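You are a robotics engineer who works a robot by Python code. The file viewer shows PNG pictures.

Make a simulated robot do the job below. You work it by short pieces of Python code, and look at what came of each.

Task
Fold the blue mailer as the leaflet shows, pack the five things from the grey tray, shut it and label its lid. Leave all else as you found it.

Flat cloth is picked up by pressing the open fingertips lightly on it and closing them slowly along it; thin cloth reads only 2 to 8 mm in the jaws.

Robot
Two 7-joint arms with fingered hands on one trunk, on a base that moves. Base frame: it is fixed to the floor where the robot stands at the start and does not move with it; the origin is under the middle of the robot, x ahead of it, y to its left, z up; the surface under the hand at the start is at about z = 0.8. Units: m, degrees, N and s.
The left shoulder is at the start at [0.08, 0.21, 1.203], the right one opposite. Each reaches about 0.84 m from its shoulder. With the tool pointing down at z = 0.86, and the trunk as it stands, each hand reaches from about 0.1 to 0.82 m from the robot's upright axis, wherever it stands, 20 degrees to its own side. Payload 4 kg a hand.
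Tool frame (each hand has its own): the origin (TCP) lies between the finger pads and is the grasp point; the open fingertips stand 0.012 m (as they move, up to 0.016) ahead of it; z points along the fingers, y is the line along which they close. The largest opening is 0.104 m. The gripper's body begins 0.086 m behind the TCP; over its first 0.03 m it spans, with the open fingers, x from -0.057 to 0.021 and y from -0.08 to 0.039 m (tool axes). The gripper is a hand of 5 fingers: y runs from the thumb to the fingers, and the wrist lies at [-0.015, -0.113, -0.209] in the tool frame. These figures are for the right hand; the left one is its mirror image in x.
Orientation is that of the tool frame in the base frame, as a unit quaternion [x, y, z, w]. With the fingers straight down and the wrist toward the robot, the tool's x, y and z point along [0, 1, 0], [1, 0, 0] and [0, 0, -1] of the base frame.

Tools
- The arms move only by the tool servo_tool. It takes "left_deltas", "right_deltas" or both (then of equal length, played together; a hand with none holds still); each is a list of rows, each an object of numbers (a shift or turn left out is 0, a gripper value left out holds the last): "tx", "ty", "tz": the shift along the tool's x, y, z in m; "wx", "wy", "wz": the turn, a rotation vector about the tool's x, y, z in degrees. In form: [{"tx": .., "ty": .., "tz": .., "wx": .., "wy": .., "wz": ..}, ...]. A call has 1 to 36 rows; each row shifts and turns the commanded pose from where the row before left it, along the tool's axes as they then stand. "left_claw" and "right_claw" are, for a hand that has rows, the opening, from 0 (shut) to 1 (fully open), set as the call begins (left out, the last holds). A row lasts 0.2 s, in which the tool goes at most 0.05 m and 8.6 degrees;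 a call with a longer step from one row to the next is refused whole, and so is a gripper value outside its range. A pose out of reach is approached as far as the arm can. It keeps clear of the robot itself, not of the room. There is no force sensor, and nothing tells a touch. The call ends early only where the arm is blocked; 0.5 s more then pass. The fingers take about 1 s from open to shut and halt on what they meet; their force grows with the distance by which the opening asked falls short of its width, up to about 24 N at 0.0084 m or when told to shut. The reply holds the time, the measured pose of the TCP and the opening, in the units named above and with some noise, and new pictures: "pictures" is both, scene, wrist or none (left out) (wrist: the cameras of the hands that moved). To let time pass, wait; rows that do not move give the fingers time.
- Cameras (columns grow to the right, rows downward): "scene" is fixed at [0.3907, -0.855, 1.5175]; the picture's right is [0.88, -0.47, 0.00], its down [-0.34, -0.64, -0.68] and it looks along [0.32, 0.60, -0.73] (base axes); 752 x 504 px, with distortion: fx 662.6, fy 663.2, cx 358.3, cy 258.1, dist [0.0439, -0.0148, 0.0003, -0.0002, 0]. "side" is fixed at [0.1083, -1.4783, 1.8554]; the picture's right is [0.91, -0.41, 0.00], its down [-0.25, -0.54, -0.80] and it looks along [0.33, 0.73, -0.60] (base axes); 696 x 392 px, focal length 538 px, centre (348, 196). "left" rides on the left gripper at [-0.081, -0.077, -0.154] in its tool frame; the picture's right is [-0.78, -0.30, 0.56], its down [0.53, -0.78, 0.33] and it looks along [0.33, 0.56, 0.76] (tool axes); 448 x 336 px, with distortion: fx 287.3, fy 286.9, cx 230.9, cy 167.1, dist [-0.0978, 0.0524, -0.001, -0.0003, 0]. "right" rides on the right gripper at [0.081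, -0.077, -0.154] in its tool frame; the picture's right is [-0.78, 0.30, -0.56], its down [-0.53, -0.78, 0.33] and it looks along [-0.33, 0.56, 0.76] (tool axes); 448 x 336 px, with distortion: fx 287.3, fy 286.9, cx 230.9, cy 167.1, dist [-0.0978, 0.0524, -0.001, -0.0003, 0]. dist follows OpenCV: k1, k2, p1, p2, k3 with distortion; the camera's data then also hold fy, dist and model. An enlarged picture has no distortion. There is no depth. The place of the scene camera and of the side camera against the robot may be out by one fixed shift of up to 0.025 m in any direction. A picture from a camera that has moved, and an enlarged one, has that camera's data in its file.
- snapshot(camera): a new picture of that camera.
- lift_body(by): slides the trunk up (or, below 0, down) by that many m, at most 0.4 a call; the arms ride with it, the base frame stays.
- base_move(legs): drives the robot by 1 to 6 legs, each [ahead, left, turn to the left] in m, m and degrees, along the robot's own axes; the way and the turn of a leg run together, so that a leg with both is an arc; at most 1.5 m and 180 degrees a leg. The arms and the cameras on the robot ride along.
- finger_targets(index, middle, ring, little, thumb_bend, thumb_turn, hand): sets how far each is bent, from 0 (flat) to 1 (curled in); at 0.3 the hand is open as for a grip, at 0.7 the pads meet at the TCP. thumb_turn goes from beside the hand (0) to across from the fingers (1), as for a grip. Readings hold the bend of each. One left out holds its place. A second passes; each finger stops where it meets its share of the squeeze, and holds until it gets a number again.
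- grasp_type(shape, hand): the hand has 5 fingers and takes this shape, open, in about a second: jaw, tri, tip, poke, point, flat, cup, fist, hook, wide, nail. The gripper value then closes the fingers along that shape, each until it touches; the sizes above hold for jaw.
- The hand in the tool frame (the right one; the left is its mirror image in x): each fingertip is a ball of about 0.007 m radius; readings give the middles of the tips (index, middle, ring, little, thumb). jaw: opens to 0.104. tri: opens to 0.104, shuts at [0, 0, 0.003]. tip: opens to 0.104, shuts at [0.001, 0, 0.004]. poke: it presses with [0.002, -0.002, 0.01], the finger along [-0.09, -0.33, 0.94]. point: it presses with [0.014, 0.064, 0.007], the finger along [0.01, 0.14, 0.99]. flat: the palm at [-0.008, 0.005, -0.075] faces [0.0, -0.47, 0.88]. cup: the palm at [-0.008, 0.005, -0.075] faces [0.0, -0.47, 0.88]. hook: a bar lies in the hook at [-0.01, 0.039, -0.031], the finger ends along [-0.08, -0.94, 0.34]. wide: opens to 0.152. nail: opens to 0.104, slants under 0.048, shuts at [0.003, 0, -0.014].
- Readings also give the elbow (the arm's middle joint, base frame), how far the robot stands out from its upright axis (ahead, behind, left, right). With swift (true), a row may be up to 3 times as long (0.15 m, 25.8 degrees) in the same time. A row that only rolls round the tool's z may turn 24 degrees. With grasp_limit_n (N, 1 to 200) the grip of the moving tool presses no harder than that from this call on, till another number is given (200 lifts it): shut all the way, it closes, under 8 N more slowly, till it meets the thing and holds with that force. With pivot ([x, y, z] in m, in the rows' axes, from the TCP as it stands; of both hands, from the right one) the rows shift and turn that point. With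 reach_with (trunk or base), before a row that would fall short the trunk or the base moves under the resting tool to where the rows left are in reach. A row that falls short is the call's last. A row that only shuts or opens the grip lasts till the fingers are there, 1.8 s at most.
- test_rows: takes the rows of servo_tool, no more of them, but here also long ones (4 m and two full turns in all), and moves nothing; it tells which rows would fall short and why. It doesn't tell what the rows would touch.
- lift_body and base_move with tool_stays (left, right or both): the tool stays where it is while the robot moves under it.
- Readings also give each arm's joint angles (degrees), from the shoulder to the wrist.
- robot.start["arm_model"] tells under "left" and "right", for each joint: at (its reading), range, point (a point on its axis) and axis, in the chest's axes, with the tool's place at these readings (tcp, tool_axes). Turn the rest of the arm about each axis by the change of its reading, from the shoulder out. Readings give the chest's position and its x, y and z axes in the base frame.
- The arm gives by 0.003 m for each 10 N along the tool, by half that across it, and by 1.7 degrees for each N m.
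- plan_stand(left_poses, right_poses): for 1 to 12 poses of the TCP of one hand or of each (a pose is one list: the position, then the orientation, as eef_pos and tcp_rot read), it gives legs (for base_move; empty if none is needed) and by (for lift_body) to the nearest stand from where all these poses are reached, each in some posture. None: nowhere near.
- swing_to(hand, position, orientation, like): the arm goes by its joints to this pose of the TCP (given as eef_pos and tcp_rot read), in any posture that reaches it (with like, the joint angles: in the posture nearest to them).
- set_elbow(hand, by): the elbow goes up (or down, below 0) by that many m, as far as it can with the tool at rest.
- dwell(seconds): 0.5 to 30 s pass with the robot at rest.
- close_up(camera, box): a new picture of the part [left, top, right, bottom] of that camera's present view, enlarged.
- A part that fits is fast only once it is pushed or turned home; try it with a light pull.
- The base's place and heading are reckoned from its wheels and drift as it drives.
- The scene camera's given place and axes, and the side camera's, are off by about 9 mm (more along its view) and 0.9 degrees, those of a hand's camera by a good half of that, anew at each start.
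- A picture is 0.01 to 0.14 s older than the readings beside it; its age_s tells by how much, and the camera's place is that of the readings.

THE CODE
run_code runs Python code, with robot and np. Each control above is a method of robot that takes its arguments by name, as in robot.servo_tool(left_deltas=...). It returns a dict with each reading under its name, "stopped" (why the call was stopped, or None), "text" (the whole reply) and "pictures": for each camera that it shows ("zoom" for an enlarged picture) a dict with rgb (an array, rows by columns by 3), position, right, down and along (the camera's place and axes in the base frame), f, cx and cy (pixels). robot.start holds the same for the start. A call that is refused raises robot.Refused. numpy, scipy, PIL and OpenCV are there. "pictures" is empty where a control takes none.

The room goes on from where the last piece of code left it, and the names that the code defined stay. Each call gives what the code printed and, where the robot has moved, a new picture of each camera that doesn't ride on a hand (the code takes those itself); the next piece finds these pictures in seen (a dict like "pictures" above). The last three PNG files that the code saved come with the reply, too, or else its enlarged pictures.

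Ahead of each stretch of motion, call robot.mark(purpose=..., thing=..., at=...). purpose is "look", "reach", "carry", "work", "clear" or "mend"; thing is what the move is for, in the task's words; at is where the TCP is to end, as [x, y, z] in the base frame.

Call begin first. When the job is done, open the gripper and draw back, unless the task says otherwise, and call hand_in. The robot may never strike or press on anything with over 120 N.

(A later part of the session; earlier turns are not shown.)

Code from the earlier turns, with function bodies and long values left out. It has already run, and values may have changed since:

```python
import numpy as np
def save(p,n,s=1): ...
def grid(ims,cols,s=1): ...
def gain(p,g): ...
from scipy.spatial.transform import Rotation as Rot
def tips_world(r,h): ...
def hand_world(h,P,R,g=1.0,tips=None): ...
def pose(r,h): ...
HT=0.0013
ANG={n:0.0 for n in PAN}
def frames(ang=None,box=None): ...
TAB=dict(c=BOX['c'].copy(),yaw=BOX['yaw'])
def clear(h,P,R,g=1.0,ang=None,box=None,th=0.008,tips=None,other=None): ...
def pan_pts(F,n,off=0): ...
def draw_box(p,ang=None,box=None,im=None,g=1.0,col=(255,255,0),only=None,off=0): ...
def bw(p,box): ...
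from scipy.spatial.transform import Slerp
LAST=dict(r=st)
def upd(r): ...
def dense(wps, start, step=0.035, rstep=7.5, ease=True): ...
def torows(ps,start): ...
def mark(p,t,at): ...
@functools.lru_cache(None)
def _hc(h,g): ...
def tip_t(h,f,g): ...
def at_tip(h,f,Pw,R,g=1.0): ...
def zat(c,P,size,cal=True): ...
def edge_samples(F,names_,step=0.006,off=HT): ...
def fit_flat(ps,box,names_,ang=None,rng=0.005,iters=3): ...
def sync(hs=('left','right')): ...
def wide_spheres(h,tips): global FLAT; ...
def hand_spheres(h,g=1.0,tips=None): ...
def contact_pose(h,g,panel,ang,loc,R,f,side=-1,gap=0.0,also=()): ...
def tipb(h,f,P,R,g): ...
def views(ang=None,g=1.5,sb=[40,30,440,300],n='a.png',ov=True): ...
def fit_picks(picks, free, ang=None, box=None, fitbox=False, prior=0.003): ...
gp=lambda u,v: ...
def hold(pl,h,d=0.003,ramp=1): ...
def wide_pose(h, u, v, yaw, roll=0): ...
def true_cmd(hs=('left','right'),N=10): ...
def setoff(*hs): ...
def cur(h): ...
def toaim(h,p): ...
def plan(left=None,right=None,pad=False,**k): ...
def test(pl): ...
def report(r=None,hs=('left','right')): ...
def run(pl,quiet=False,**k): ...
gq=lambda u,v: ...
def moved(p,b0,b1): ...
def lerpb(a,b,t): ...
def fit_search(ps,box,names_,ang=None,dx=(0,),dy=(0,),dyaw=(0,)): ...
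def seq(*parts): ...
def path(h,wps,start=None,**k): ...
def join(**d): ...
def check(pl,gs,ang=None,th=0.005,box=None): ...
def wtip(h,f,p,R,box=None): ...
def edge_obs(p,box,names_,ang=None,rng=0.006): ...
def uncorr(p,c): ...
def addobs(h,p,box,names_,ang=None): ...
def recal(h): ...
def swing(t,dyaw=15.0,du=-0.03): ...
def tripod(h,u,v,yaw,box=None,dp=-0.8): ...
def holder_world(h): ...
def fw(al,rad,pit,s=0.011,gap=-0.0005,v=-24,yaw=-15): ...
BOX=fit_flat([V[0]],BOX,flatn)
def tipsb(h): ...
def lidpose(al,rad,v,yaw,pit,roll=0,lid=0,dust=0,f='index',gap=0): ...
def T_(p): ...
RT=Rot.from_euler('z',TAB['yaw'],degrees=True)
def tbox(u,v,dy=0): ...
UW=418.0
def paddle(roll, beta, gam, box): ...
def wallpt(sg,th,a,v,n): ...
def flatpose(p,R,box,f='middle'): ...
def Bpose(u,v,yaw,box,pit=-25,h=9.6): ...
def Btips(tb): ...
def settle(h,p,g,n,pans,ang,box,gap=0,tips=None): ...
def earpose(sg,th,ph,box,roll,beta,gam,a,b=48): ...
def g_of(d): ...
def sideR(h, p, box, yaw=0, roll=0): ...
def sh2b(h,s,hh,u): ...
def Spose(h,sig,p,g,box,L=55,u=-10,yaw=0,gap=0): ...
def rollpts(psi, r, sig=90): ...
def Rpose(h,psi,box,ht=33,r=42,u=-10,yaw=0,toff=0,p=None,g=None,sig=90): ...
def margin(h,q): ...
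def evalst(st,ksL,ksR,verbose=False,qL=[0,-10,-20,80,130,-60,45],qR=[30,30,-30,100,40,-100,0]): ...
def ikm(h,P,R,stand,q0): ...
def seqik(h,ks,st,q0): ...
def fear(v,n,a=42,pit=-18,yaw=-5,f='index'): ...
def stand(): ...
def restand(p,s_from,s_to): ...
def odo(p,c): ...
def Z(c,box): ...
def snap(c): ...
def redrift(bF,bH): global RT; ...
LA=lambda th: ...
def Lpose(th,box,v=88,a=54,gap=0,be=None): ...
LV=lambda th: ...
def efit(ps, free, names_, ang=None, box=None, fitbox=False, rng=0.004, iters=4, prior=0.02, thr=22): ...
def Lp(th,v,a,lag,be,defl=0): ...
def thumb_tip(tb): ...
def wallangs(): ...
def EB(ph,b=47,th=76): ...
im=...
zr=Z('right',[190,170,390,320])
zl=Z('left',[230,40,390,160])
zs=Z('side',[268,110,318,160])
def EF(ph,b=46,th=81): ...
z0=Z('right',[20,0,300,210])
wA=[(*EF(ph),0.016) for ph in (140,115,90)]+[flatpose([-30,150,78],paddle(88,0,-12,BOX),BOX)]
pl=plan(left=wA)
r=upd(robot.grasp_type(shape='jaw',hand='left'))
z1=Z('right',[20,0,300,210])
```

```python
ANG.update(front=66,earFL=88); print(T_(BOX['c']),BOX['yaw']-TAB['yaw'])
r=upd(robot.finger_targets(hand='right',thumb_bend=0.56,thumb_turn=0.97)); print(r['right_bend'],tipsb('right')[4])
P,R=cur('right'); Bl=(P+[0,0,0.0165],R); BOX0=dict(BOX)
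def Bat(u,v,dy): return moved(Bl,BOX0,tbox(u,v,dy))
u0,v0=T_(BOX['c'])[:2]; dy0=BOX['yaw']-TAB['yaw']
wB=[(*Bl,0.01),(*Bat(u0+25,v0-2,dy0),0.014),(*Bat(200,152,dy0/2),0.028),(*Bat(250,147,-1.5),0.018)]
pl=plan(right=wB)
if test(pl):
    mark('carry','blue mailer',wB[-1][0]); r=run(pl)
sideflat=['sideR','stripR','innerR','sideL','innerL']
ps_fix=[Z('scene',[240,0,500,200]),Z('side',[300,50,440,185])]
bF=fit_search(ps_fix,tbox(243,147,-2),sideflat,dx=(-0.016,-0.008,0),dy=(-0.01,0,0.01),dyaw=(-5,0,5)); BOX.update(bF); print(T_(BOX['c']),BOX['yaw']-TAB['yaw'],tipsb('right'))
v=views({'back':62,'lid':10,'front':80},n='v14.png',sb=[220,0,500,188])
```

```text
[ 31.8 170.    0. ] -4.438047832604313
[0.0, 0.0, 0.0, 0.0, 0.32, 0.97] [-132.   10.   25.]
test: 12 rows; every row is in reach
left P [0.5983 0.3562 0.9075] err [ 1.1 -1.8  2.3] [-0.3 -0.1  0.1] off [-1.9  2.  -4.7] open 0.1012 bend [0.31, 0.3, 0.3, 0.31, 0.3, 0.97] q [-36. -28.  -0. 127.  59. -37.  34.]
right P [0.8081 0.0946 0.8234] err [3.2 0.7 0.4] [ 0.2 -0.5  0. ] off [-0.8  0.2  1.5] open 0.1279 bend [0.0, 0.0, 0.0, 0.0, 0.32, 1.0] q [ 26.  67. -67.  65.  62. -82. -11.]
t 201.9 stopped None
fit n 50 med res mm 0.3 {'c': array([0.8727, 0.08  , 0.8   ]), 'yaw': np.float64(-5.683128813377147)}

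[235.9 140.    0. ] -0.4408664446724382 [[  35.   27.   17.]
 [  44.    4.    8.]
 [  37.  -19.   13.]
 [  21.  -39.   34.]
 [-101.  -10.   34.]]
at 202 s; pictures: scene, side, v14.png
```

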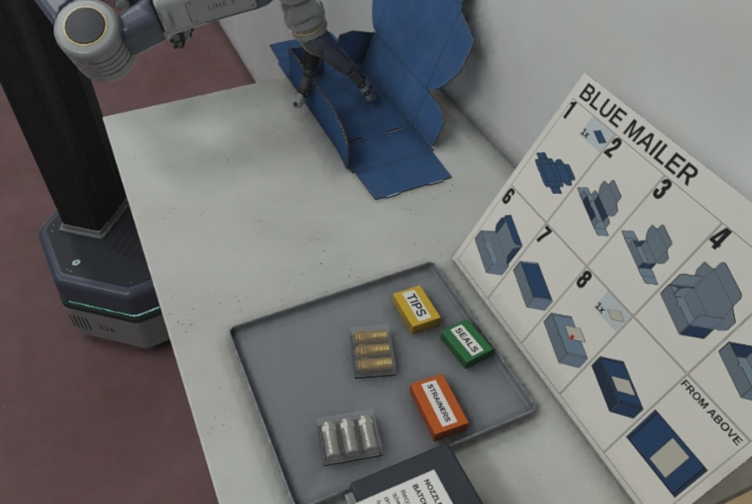

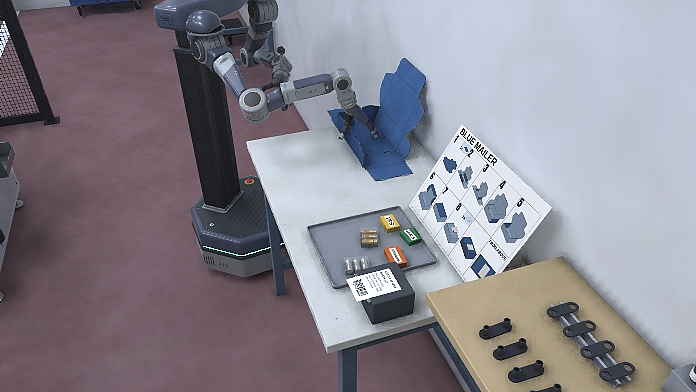

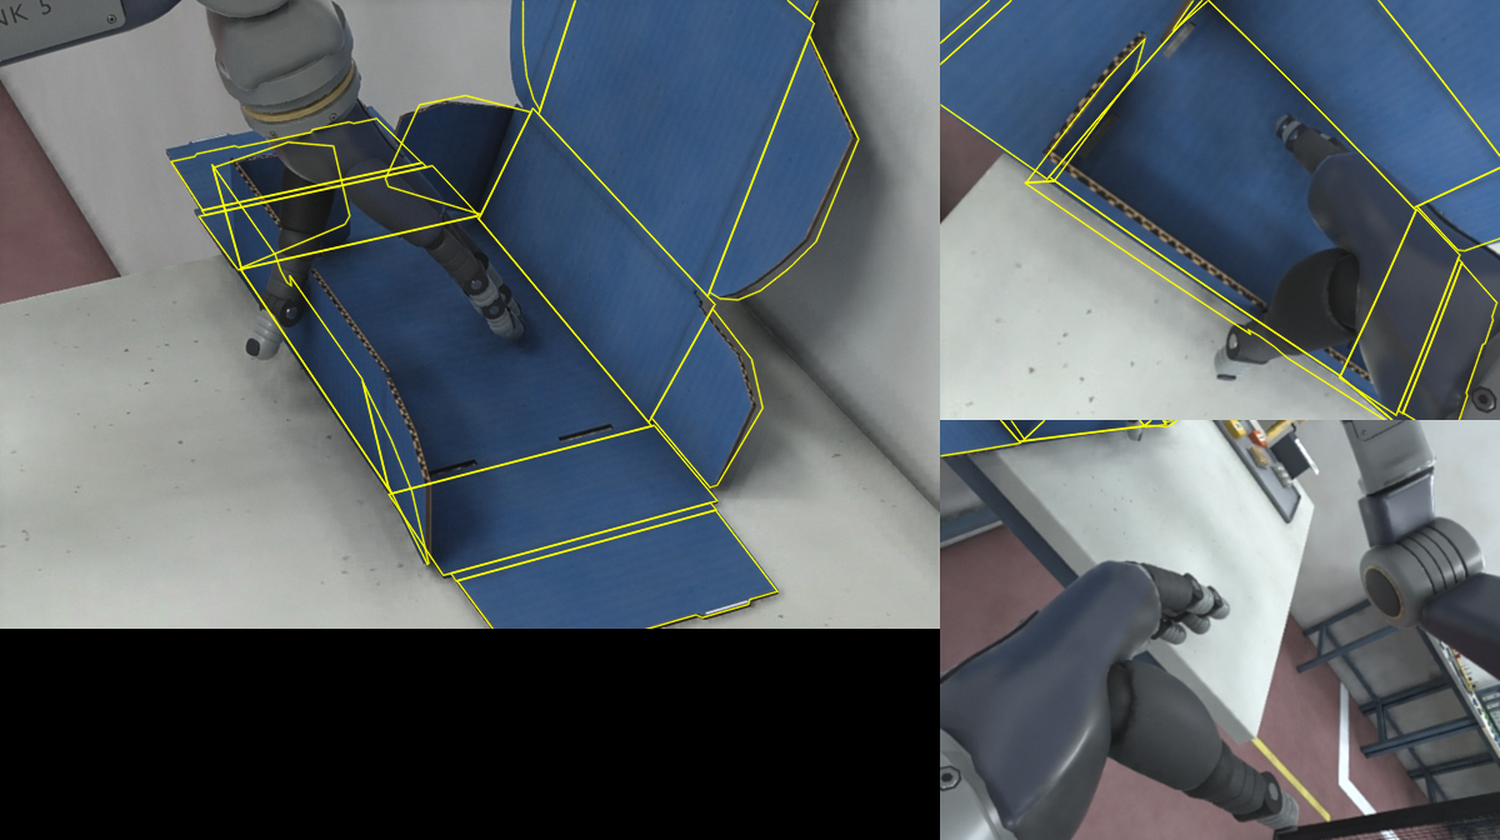

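```python
ps_fix=[Z('scene',[340,0,520,190]),Z('side',[350,45,450,185])]
a_,b_=efit(ps_fix,['back','lid'],['lid','tuck','dustR','dustL','earBR'],{'back':66,'lid':5},rng=0.012,iters=5,thr=15)
a_,b_=efit(ps_fix,['back','lid','tuck'],['lid','tuck','dustR','dustL','earBR'],a_,rng=0.005,iters=3,thr=15)
print(T_(pan_pts(frames(a_),'tuck',-HT))[[3,4]])
save(draw_box(ps_fix[1],a_,g=1.3,only=['back','lid','tuck','dustR','dustL','earBR']),'z0.png',1.5)
ANG.update(back=a_['back'],lid=a_['lid'],tuck=a_['tuck'],front=92,sideL=0)
BX3=tbox(341,140)
AF=dict(back=89,lid=1,tuck=0,front=90)
def wallclear(h,p,g,tips=None):
    W,L=hand_world(h,*p,g,tips); d=UW-(T_(W[:,:3])[:,0]+W[:,3]*1000); i=d.argmin(); return L[i],round(d[i])
for sig,p in ((0,68),(10,68),(20,68),(35,66),(50,64),(65,62),(88,60)):
    q=Spose('left',sig,p,0.55,BX3,L=54,u=-8,yaw=8); print(sig,clear('left',*q,0.55,dict(AF,sideL=sig),BX3,0.01),wallclear('left',q,0.55))
```

```text
{'back': 69.5, 'lid': -0.3} res 0.2 {'lid': 0, 'tuck': 1, 'dustR': 31, 'dustL': 9, 'earBR': 20} 
{'back': 69.4, 'lid': -0.1, 'tuck': -3.3} res 0.15 {'lid': 0, 'tuck': 6, 'dustR': 22, 'dustL': 9, 'earBR': 24} 
[[413.1  58.6 262.1]
 [414.3 218.6 262.1]]
0 ['sideL:middle 7', 'stripL:middle 4', 'innerL:middle -0'] (np.str_('little'), 49)
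10 ['sideL:middle 8', 'stripL:middle 6', 'innerL:middle -0'] (np.str_('little'), 49)
20 ['sideL:middle 7', 'stripL:middle 5', 'innerL:middle 0'] (np.str_('little'), 49)
35 ['sideL:middle 2', 'stripL:middle 1', 'innerL:middle 0'] (np.str_('little'), 49)
50 ['sideL:middle 0', 'stripL:middle 0', 'innerL:middle 1'] (np.str_('little'), 49)
65 ['sideL:index_nail 0', 'stripL:middle 1', 'innerL:middle 2'] (np.str_('little'), 49)
88 ['earFL:index_nail 4', 'sideL:index_nail 0', 'stripL:middle 8', 'innerL:middle 9'] (np.str_('little'), 48)
at 202 s; pictures: z0.png
```

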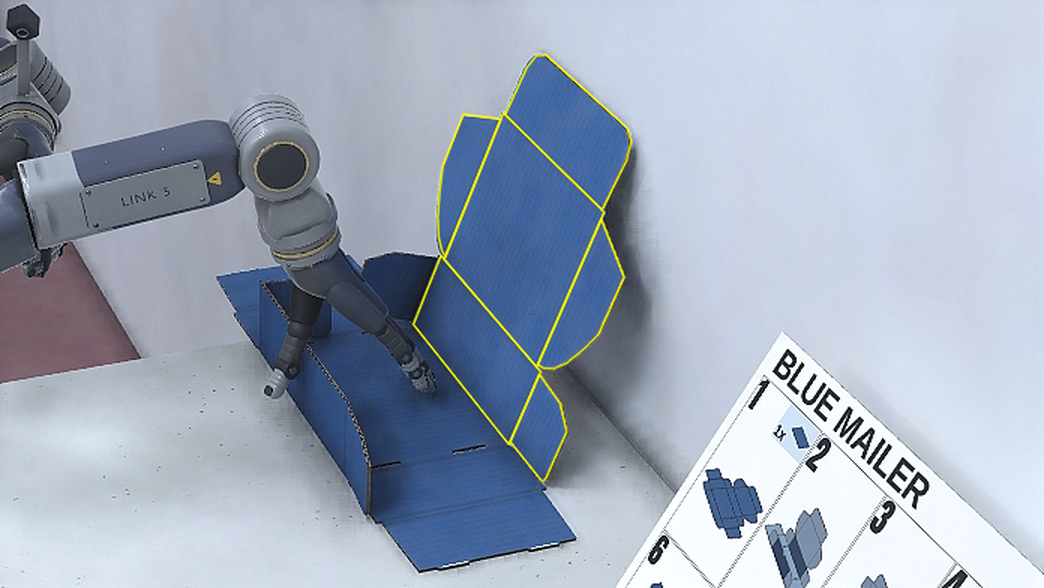

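```python
UW=413.5; BX3=tbox(331,140); BOX0=dict(BOX); Bl=cur('right')
def Bat(u,v,dy): return moved(Bl,BOX0,tbox(u,v,dy))
pEnd=Bat(331,140,0); ex=RT.apply([1,0,0])
wB=[(*Bat(310,140,-0.2),0.022),(*pEnd,0.01),(pEnd[0]-0.007*ex-[0,0,0.0165],pEnd[1],0.006)]
S0p=Spose('left',0,68,0.55,BX3,L=56,u=-8,yaw=8,gap=16)
P,R=cur('left'); Rm_=Slerp([0,1],Rot.concatenate([R,S0p[1]]))
ey=RT.apply([0,1,0])
wA=[(S0p[0]-0.27*ex+0.03*ey+[0,0,0.07],Rm_(0.55)),(S0p[0]-0.17*ex+0.02*ey-[0,0,0.012],Rm_(0.95)),(S0p[0]-0.06*ex+0.005*ey-[0,0,0.008],S0p[1]),(*S0p,0.02)]
pA_=path('left',wA); pB_=path('right',wB); print(len(pA_),len(pB_))
pl=join(left=pA_,right=pB_)
for i,p in enumerate(pA_):
    c1=clear('left',*p,0.6,AF,BX3 if i>=len(pB_)-3 else BOX,0.015,other=hand_world('right',*pl['right'][i],'wide'))
    if c1: print(i,c1)
test(pl); evalst(stand(),[pA_[len(pA_)//3],pA_[2*len(pA_)//3],S0p],[pB_[-1]],True,qL=LAST['r']['left_joint angles'],qR=LAST['r']['right_joint angles'])
```

```text
19 9
18 ['innerL:middle 15']
test: 19 rows; every row is in reach
left [-26. -26.  -3. 102. 114. -23. -74.] 0.0 elbow [-54. 873.  66.] w6 [ 59. 599.  16.]
left [  12.   -9.  -18.   64.  135.  -59. -142.] 0.0 elbow [-50. 775.  35.] w6 [ 128.  589. -120.]
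left [   4.   17.    6.   39.  123.  -70. -136.] 0.0 elbow [ 63. 698.  36.] w6 [ 289.  569. -114.]
right [  9.  74. -67.  36.  68. -74. -19.] 0.0 elbow [-76. 189. 237.] w6 [219. 132. 245.]
at 202 s; pictures: scene, side
```

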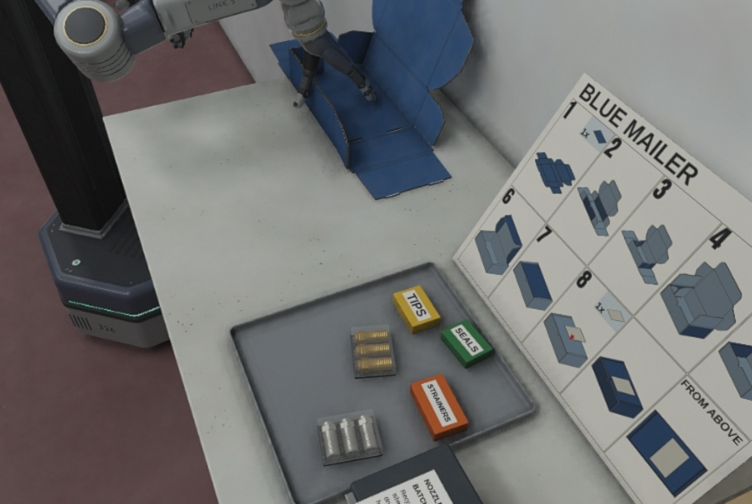

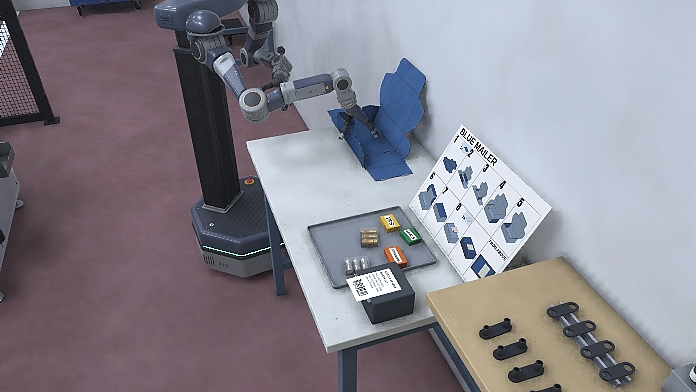

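```python
mark('reach','left side wall of the blue mailer',S0p[0]); r=run(pl,left_claw=0.55); setoff('left')
ps_fix=[Z('scene',[300,0,520,190]),Z('side',[340,45,460,185])]
bF=fit_search(ps_fix,BX3,['sideR','stripR','innerR'],dx=(-0.008,0,0.005),dy=(-0.005,0,0.005)); BOX.update(bF); print(T_(BOX['c']),BOX['yaw']-TAB['yaw'],tipsb('right'),tipsb('left'),r['left_fingertips'])
a_,b_=efit(ps_fix,['back','lid'],['lid','tuck','dustR','dustL','earBR'],{'back':88,'lid':0,'tuck':-2},rng=0.008,iters=5,thr=12)
ANG.update(back=a_['back'],lid=a_['lid'],tuck=-2,front=90)
v=views(n='v15.png',sb=[290,0,510,147])
```

```text
left P [0.9669 0.2616 0.7154] err [ 3.7 -1.4  5.8] [-0.4  0.  -0.3] off [-1.9  2.  -4.7] open 0.0566 bend [0.48, 0.48, 0.48, 0.48, 0.48, 1.0] q [  10.   18.   -1.   38.  126.  -70. -135.]
right P [0.8982 0.0843 0.8131] err [ 5.7 -1.1  6.6] [-0.3 -3.8 -0.6] off [-0.8  0.2  1.5] open 0.1196 bend [0.0, 0.0, 0.0, 0.0, 0.21, 1.0] q [  9.  72. -65.  39.  66. -72. -18.]
t 206.1 stopped None
fit n 42 med res mm 0.3 {'c': array([0.9681, 0.069 , 0.8   ]), 'yaw': np.float64(-4.948086704247243)}

[331.9 137.8   0. ] 0.294175664457466 [[ 31.  26.  12.]
 [ 44.   5.   8.]
 [ 35. -19.  11.]
 [ 14. -40.  28.]
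 [-92. -28.  23.]] [[ -21.  175.  -54.]
 [  -5.  177.  -52.]
 [  12.  182.  -50.]
 [  24.  194.  -45.]
 [ -19.  202. -119.]] [[-0.0056, 0.0347, 0.0036], [0.011, 0.0363, 0.0035], [0.0279, 0.037, -0.0001], [0.0416, 0.038, -0.0122], [-0.0003, -0.0357, 0.0029]]
{'back': 87.2, 'lid': 2.9} res 0.25 {'lid': 0, 'tuck': 0, 'dustR': 28, 'dustL': 5, 'earBR': 18}
at 206 s; pictures: scene, side, v15.png
```

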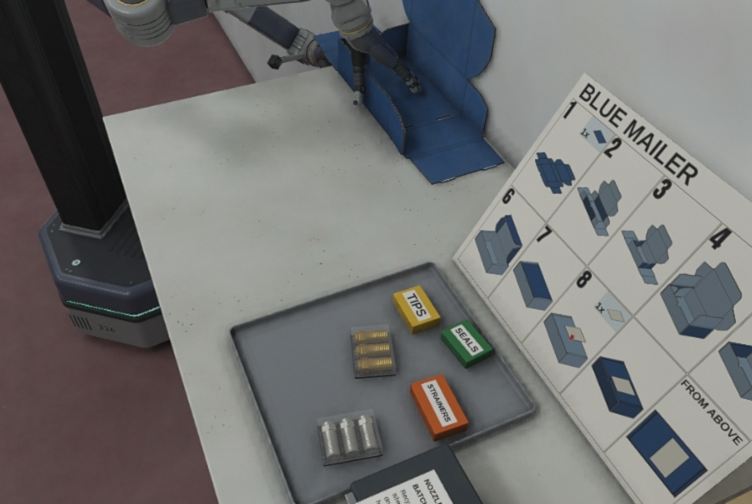

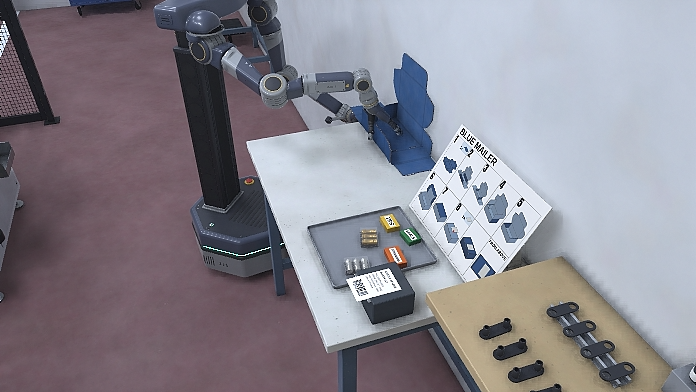

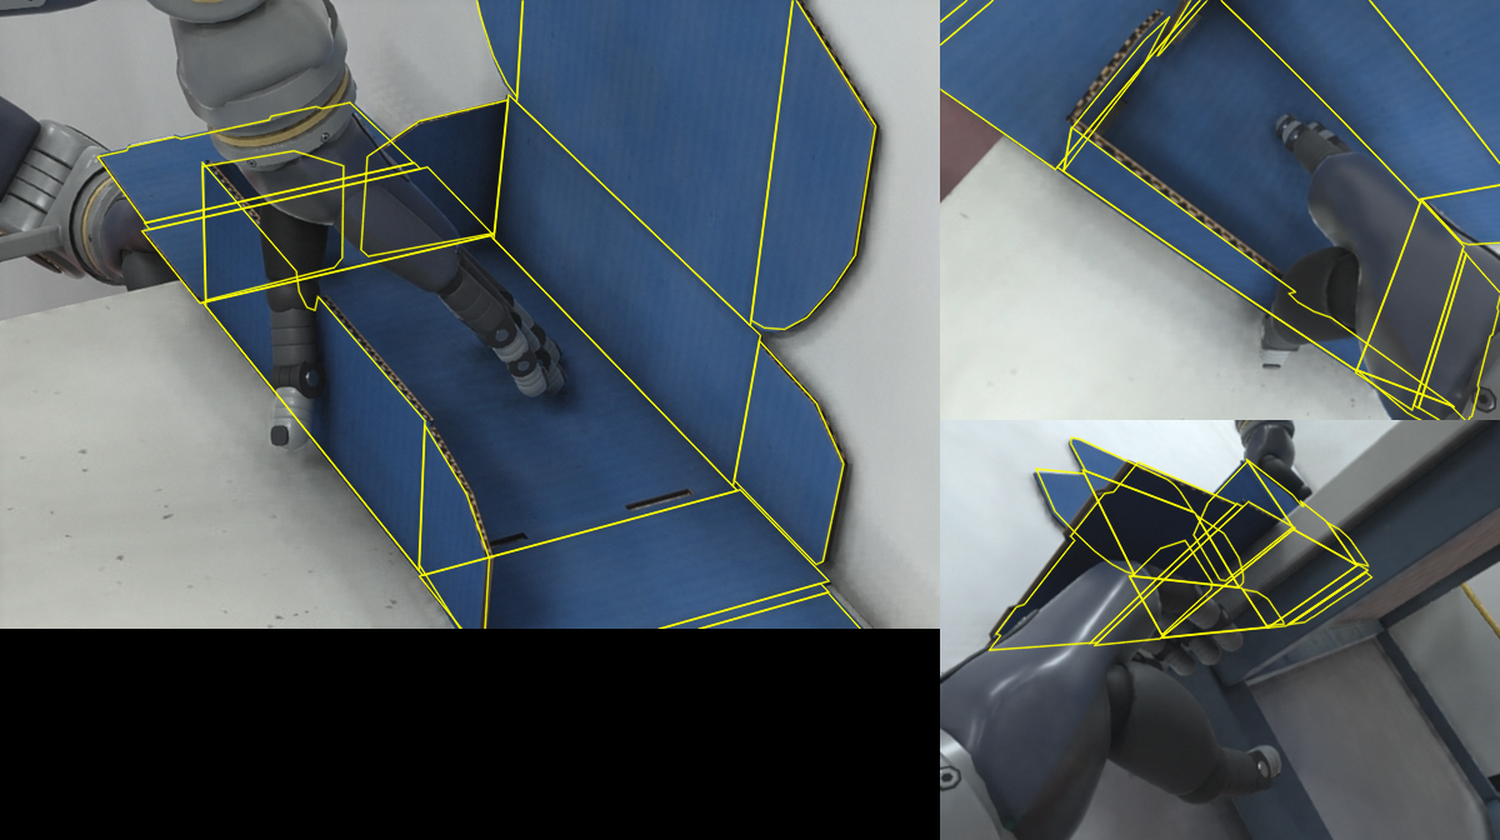

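```python
zr=Z('right',[60,0,260,150])
save(draw_box(zr,{'front':91,'earFL':88},g=1.5,only=['front','earFL','earBL','base']),'z0.png',2)
ANG.update(front=91,earFL=88,earBL=90,back=88,lid=1)
Bw=holder_world('right')
def rang(psi,S='L',split=0.5):
    al=min(psi,90) if split==1 else psi/2
    return {'side'+S:90,'strip'+S:al,'inner'+S:psi-al}
UA=-6
RS=[(0,34,None,62,0.55),(20,35,None,62,0.55),(40,36,None,61,0.55),(60,38,42,None,0.55),(85,42,40,None,0.55),(105,46,38,None,0.55),(125,44,37,None,None),(145,40,37,None,None),(165,36,37,None,None),(180,35,37,None,None)]
YW=lambda psi: float(np.interp(psi,[0,60,150],[8,8,0]))
for psi,r_,ht,p_,g in RS:
    q,g=Rpose('left',psi,BOX,ht or 40,r_,UA,YW(psi),0,p_,g)
    print(psi,round(g,2),tipb('left','middle',*q,g),tipb('left','thumb',*q,g),clear('left',*q,g,rang(psi),BOX,0.006,other=Bw),wallclear('left',q,g),[c for c in clear('right',*pose(LAST['r'],'right'),'wide',rang(psi),BOX,0.02) if 'L:' in c])
```

```text
0 0.55 [ -6. 124. 113.] [-22. 157.  50.] ['innerL:middle_nail -2'] (np.str_('little'), 52) []
20 0.55 [ -6. 110. 114.] [-22. 144.  52.] ['innerL:index -2'] (np.str_('little'), 52) []
40 0.55 [ -6.  97. 111.] [-22. 131.  49.] ['innerL:middle_nail -2'] (np.str_('little'), 52) []
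60 0.55 [ -6.  84. 104.] [-22. 122.  45.] ['earFL:thumb -0', 'sideL:thumb -2', 'innerL:middle_nail -2'] (np.str_('little'), 52) ['innerL:palm 14']
85 0.55 [-6. 70. 89.] [-22. 123.  42.] ['earFL:thumb 0', 'sideL:thumb -1', 'innerL:middle_nail -1', 'HAND:index_nail-palm 24'] (np.str_('palm'), 50) ['innerL:palm 5']
105 0.55 [-6. 64. 72.] [-21. 126.  38.] ['earFL:thumb 4', 'sideL:thumb 2', 'innerL:middle_nail -0', 'HAND:index_nail-index 21'] (np.str_('wrist'), 46) ['innerL:index 11']
125 0.42 [-6. 69. 57.] [-19. 124.  38.] ['earFL:thumb 2', 'sideL:thumb 0', 'innerL:middle 0', 'HAND:middle-index 19'] (np.str_('wrist'), 37) ['innerL:index 19']
145 0.3 [-6. 79. 46.] [-17. 124.  38.] ['earFL:thumb 2', 'sideL:thumb 0', 'innerL:index -0', 'HAND:middle-palm 24'] (np.str_('wrist'), 30) []
165 0.17 [-6. 91. 40.] [-17. 124.  38.] ['earFL:thumb 2', 'sideL:thumb 0', 'innerL:index -0', 'HAND:middle-index 26'] (np.str_('wrist'), 29) []
180 0.08 [ -6. 100.  37.] [-17. 124.  38.] ['earFL:thumb 2', 'earBL:ring 4', 'sideL:thumb 0', 'innerL:index -0', 'HAND:middle-index 26'] (np.str_('wrist'), 29) []
at 206 s; pictures: z0.png
```

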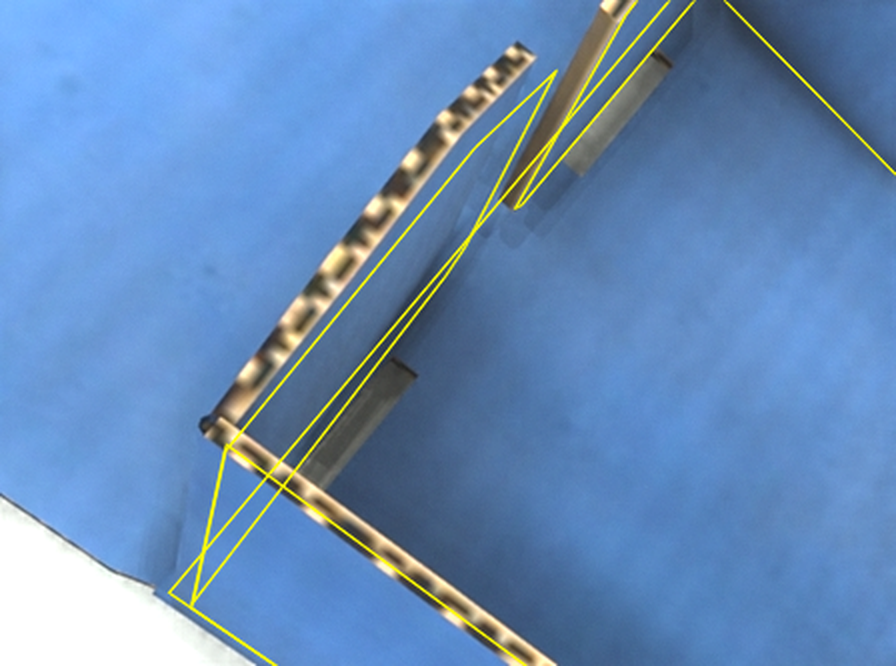

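```python
BOX['c']=BOX['c']+0.002*ey
def about(p,piv,axis,deg,shift=(0,0,0)):
    D=Rot.from_rotvec(np.array(axis)*np.radians(deg)); return piv+D.apply(p[0]-piv)+shift,D*p[1]
piv=tips_world(LAST['r'],'right')[1]; pBn=about(cur('right'),piv,ex,6,-0.002*ex)
wA=[(*Spose('left',sig,p,0.55,BOX,L=L_,u=UA,yaw=8),0.016) for sig,p,L_ in ((0,68,57),(10,68,56),(20,68,55),(35,66,54),(50,64,54),(68,62,54),(88,62,54))]
pA_=path('left',wA); pB_=path('right',[(*pBn,0.003)])
pl=join(left=pA_,right=pB_)
for i,p in enumerate(pA_):
    c1=[c for c in clear('left',*p,0.55,{'sideL':-60},BOX,0.012) if 'TABLE' in c]
    if c1: print(i,c1)
if test(pl):
    mark('work','left side wall of the blue mailer',pA_[-1][0]); r=run(pl)
print(tipsb('left'),tipsb('right'))
v=views({'sideL':86},n='v16.png',sb=[290,0,510,147])
```

```text
test: 9 rows; every row is in reach
left P [0.9578 0.2246 0.8279] err [-3.7 -0.8  1. ] [ 0.1 -0.   0.4] off [1.7 0.6 1.1] open 0.0563 bend [0.5, 0.47, 0.48, 0.48, 0.48, 1.0] q [   8.   13.   -6.   73.  108.  -46. -105.]
right P [0.8972 0.0847 0.8127] err [ 6.7 -1.   5.8] [-0.7 -3.4 -0.4] off [-0.8  0.2  1.5] open 0.1189 bend [0.0, 0.0, 0.0, 0.0, 0.21, 1.0] q [  8.  73. -61.  32.  70. -73. -24.]
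t 208.4 stopped None
[[-26. 133.  54.]
 [ -9. 133.  59.]
 [  6. 139.  61.]
 [ 19. 151.  67.]
 [-26. 166.  -5.]] [[ 29.  26.  13.]
 [ 45.   5.   8.]
 [ 32. -18.   8.]
 [ 14. -42.  23.]
 [-93. -30.  19.]]
at 208 s; pictures: scene, side, v16.png
```

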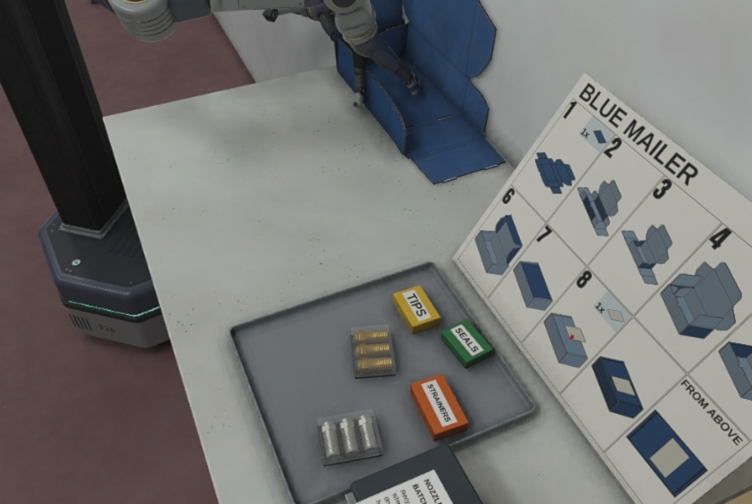

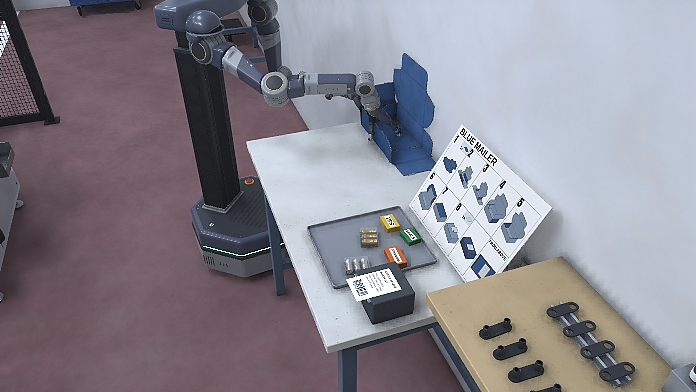

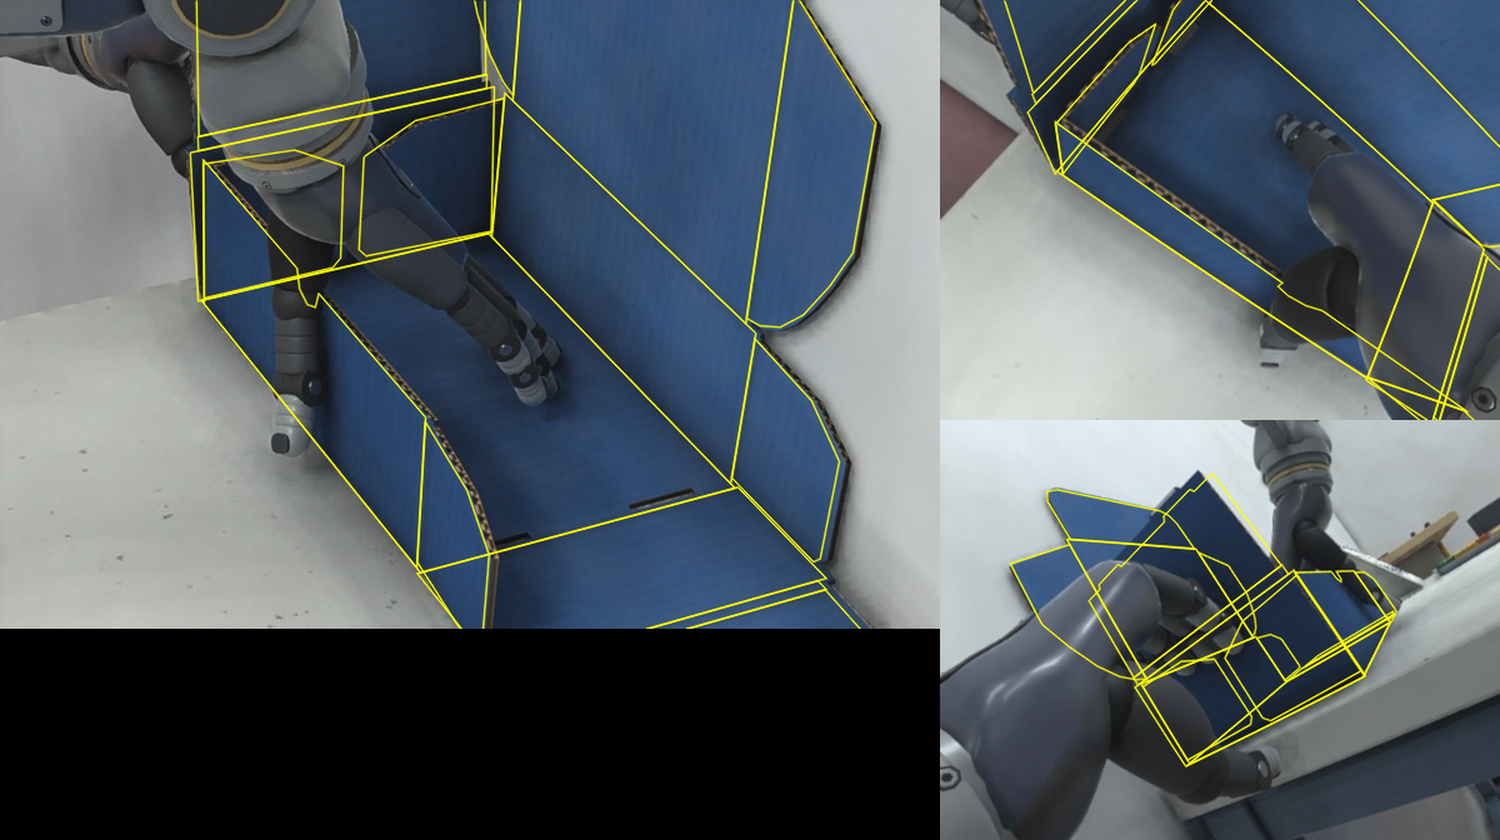

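```python
BOX['c']=BOX['c']-0.0015*ey
wA=[]
q,g=Rpose('left',0,BOX,40,8,UA,8,0,62,0.55); wA.append((q[0]+0.002*ey,q[1],0.016))
for psi,r_,ht,p_,g in [(3,32,None,62,0.55),(20,35,None,62,0.55),(40,36,None,61,0.55),(60,38,42,None,0.55),(85,42,40,None,0.55),(107,46,38,None,0.55)]:
    q,g=Rpose('left',psi,BOX,ht or 40,r_,UA,YW(psi),0,p_,g); wA.append((*q,0.012))
pl=plan(left=wA)
if test(pl):
    mark('work','left inner wall of the blue mailer',wA[-1][0]); r=run(pl)
print(tipsb('left'),tipsb('right'))
v=views(rang(100),n='v17.png',sb=[300,0,450,100])
zr=Z('right',[40,0,280,180]); save(gain(zr,1.8),'z0.png',2)
```

```text
test: 12 rows; every row is in reach
left P [0.9539 0.1693 0.8648] err [-3.5  0.4  4. ] [-0.1 -0.1  0.6] off [1.7 0.6 1.1] open 0.0575 bend [0.48, 0.47, 0.48, 0.48, 0.48, 1.0] q [  7.  35. -19.  77.  49. -56. -39.]
right P [0.8985 0.0849 0.8145] err [ 8.  -0.8  7.6] [-0.9 -3.9 -0.3] off [-0.8  0.2  1.5] open 0.1198 bend [0.0, 0.0, 0.0, 0.0, 0.21, 1.0] q [  8.  73. -61.  33.  70. -73. -24.]
t 211.3 stopped None
[[-26.  64.  79.]
 [ -9.  65.  79.]
 [  7.  68.  83.]
 [ 21.  74.  94.]
 [-25. 129.  44.]] [[ 31.  28.  16.]
 [ 44.   5.   7.]
 [ 32. -17.   8.]
 [ 15. -40.  25.]
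 [-92. -28.  21.]]
at 211 s; pictures: scene, side, v17.png, z0.png
```

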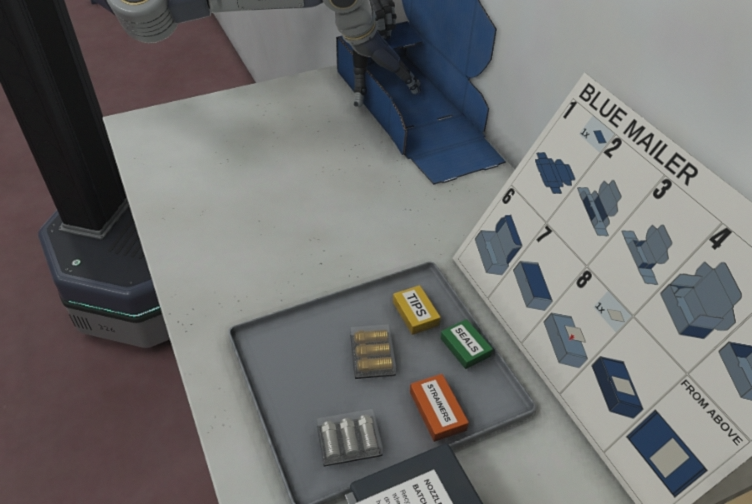

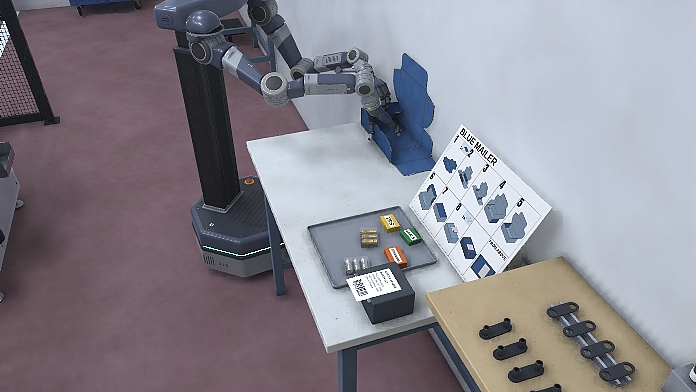

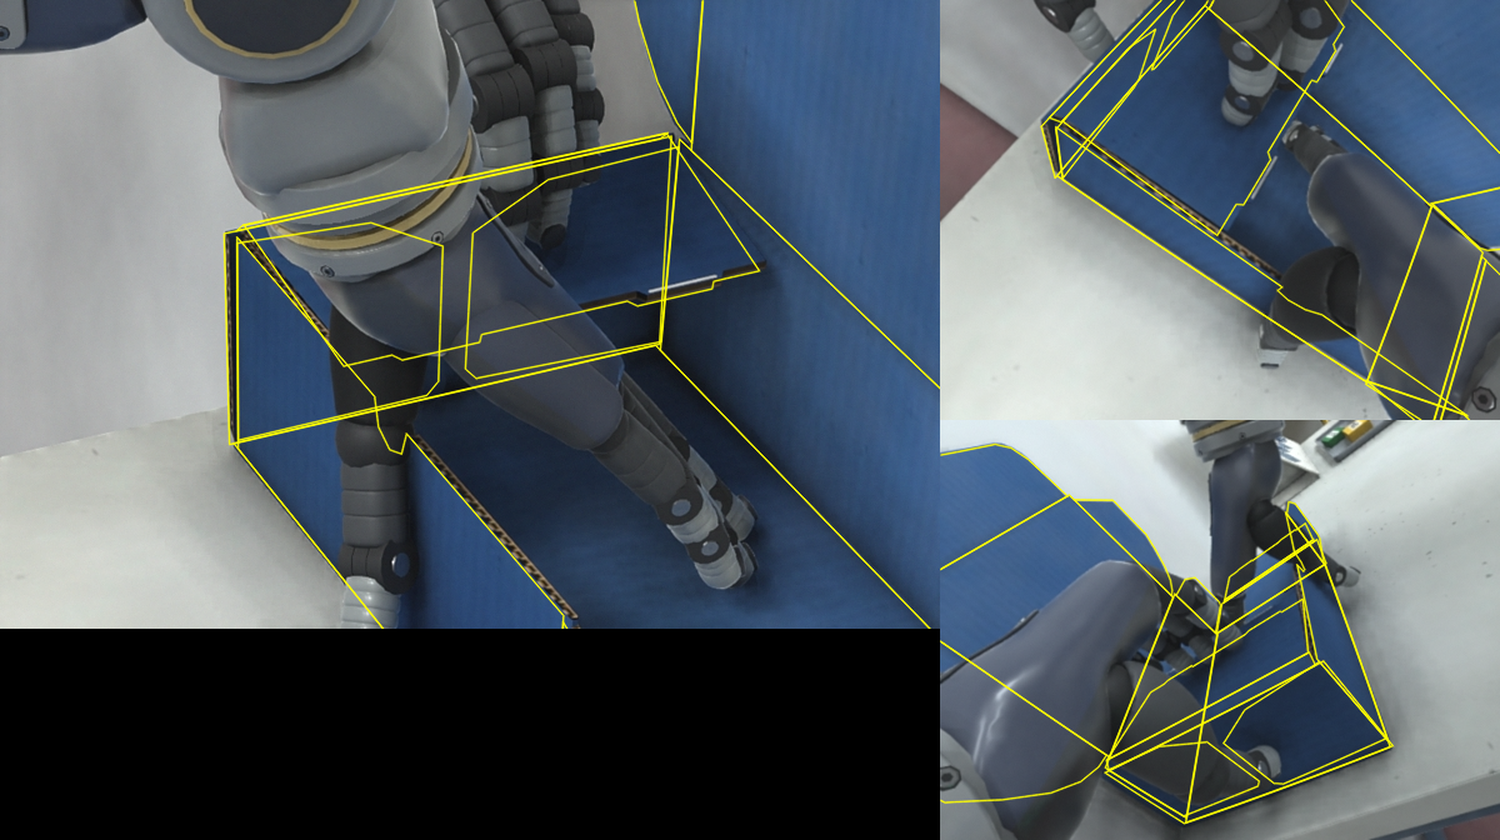

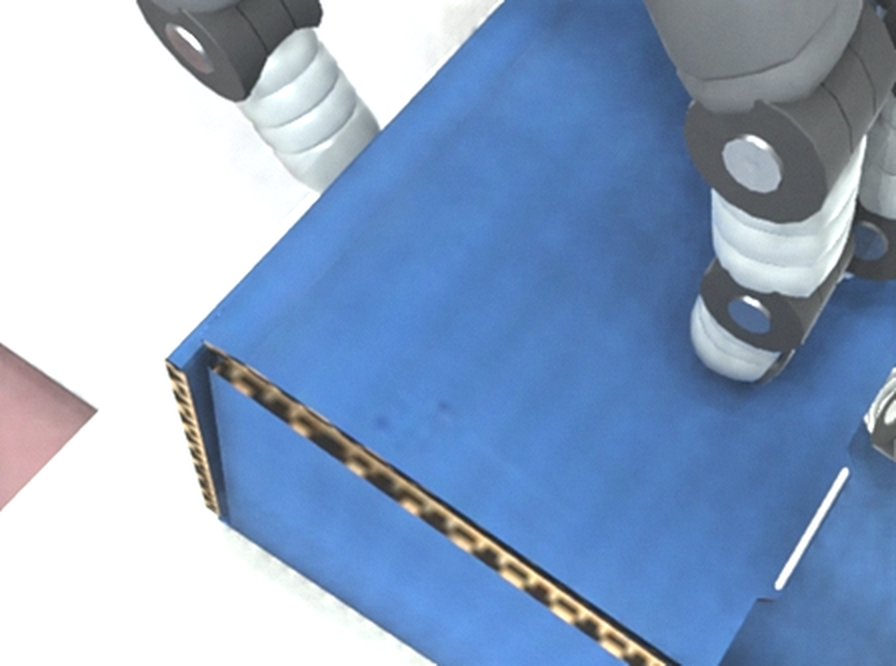

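```python
def rollstep(h,psi,r_,ht,toff,u,yaw,box=None,**k):
    q,g=Rpose(h,psi,box or BOX,ht,r_,u,yaw,toff)
    pl=plan(**{h:[(*q,0.012)]})
    r=run(pl,quiet=True,**{h+'_claw':float(np.clip(g,0,1))},**k); print(psi,round(g,2),r[h+'_opening'],r['stopped'],tipsb(h)[[0,1,2,4]].tolist()); return r
for psi,r_,ht,toff in ((125,44,37,2),(143,41,37,2),(160,37,36,1.5)):
    r=rollstep('left',psi,r_,ht,toff,UA,YW(psi))
report(r)
v=views(rang(153),n='v18.png',sb=[300,0,450,100])
zr=Z('right',[40,0,280,180]); save(gain(zr,1.8),'z0.png',2)
```

```text
125 0.44 0.0477 None [[-25.0, 68.0, 65.0], [-8.0, 66.0, 66.0], [9.0, 72.0, 68.0], [-21.0, 124.0, 47.0]]
143 0.33 0.0386 None [[-25.0, 75.0, 53.0], [-7.0, 74.0, 54.0], [9.0, 78.0, 58.0], [-19.0, 125.0, 46.0]]
160 0.22 0.0329 None [[-25.0, 81.0, 46.0], [-7.0, 81.0, 48.0], [9.0, 82.0, 50.0], [-20.0, 124.0, 43.0]]
left P [0.9581 0.1762 0.8467] err [-2.4 -1.9  1.3] [-0.  -0.2  0.4] off [1.7 0.6 1.1] open 0.0329 bend [0.57, 0.57, 0.57, 0.61, 0.59, 1.0] q [  4.  48. -23.  67.  42. -72. -31.]
right P [0.8984 0.0849 0.8145] err [ 7.9 -0.8  7.6] [-0.7 -3.9 -0.3] off [-0.8  0.2  1.5] open 0.1197 bend [0.0, 0.0, 0.0, 0.0, 0.21, 1.0] q [  8.  73. -61.  33.  70. -73. -24.]
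t 214.2 stopped None
at 214 s; pictures: scene, side, v18.png, z0.png
```

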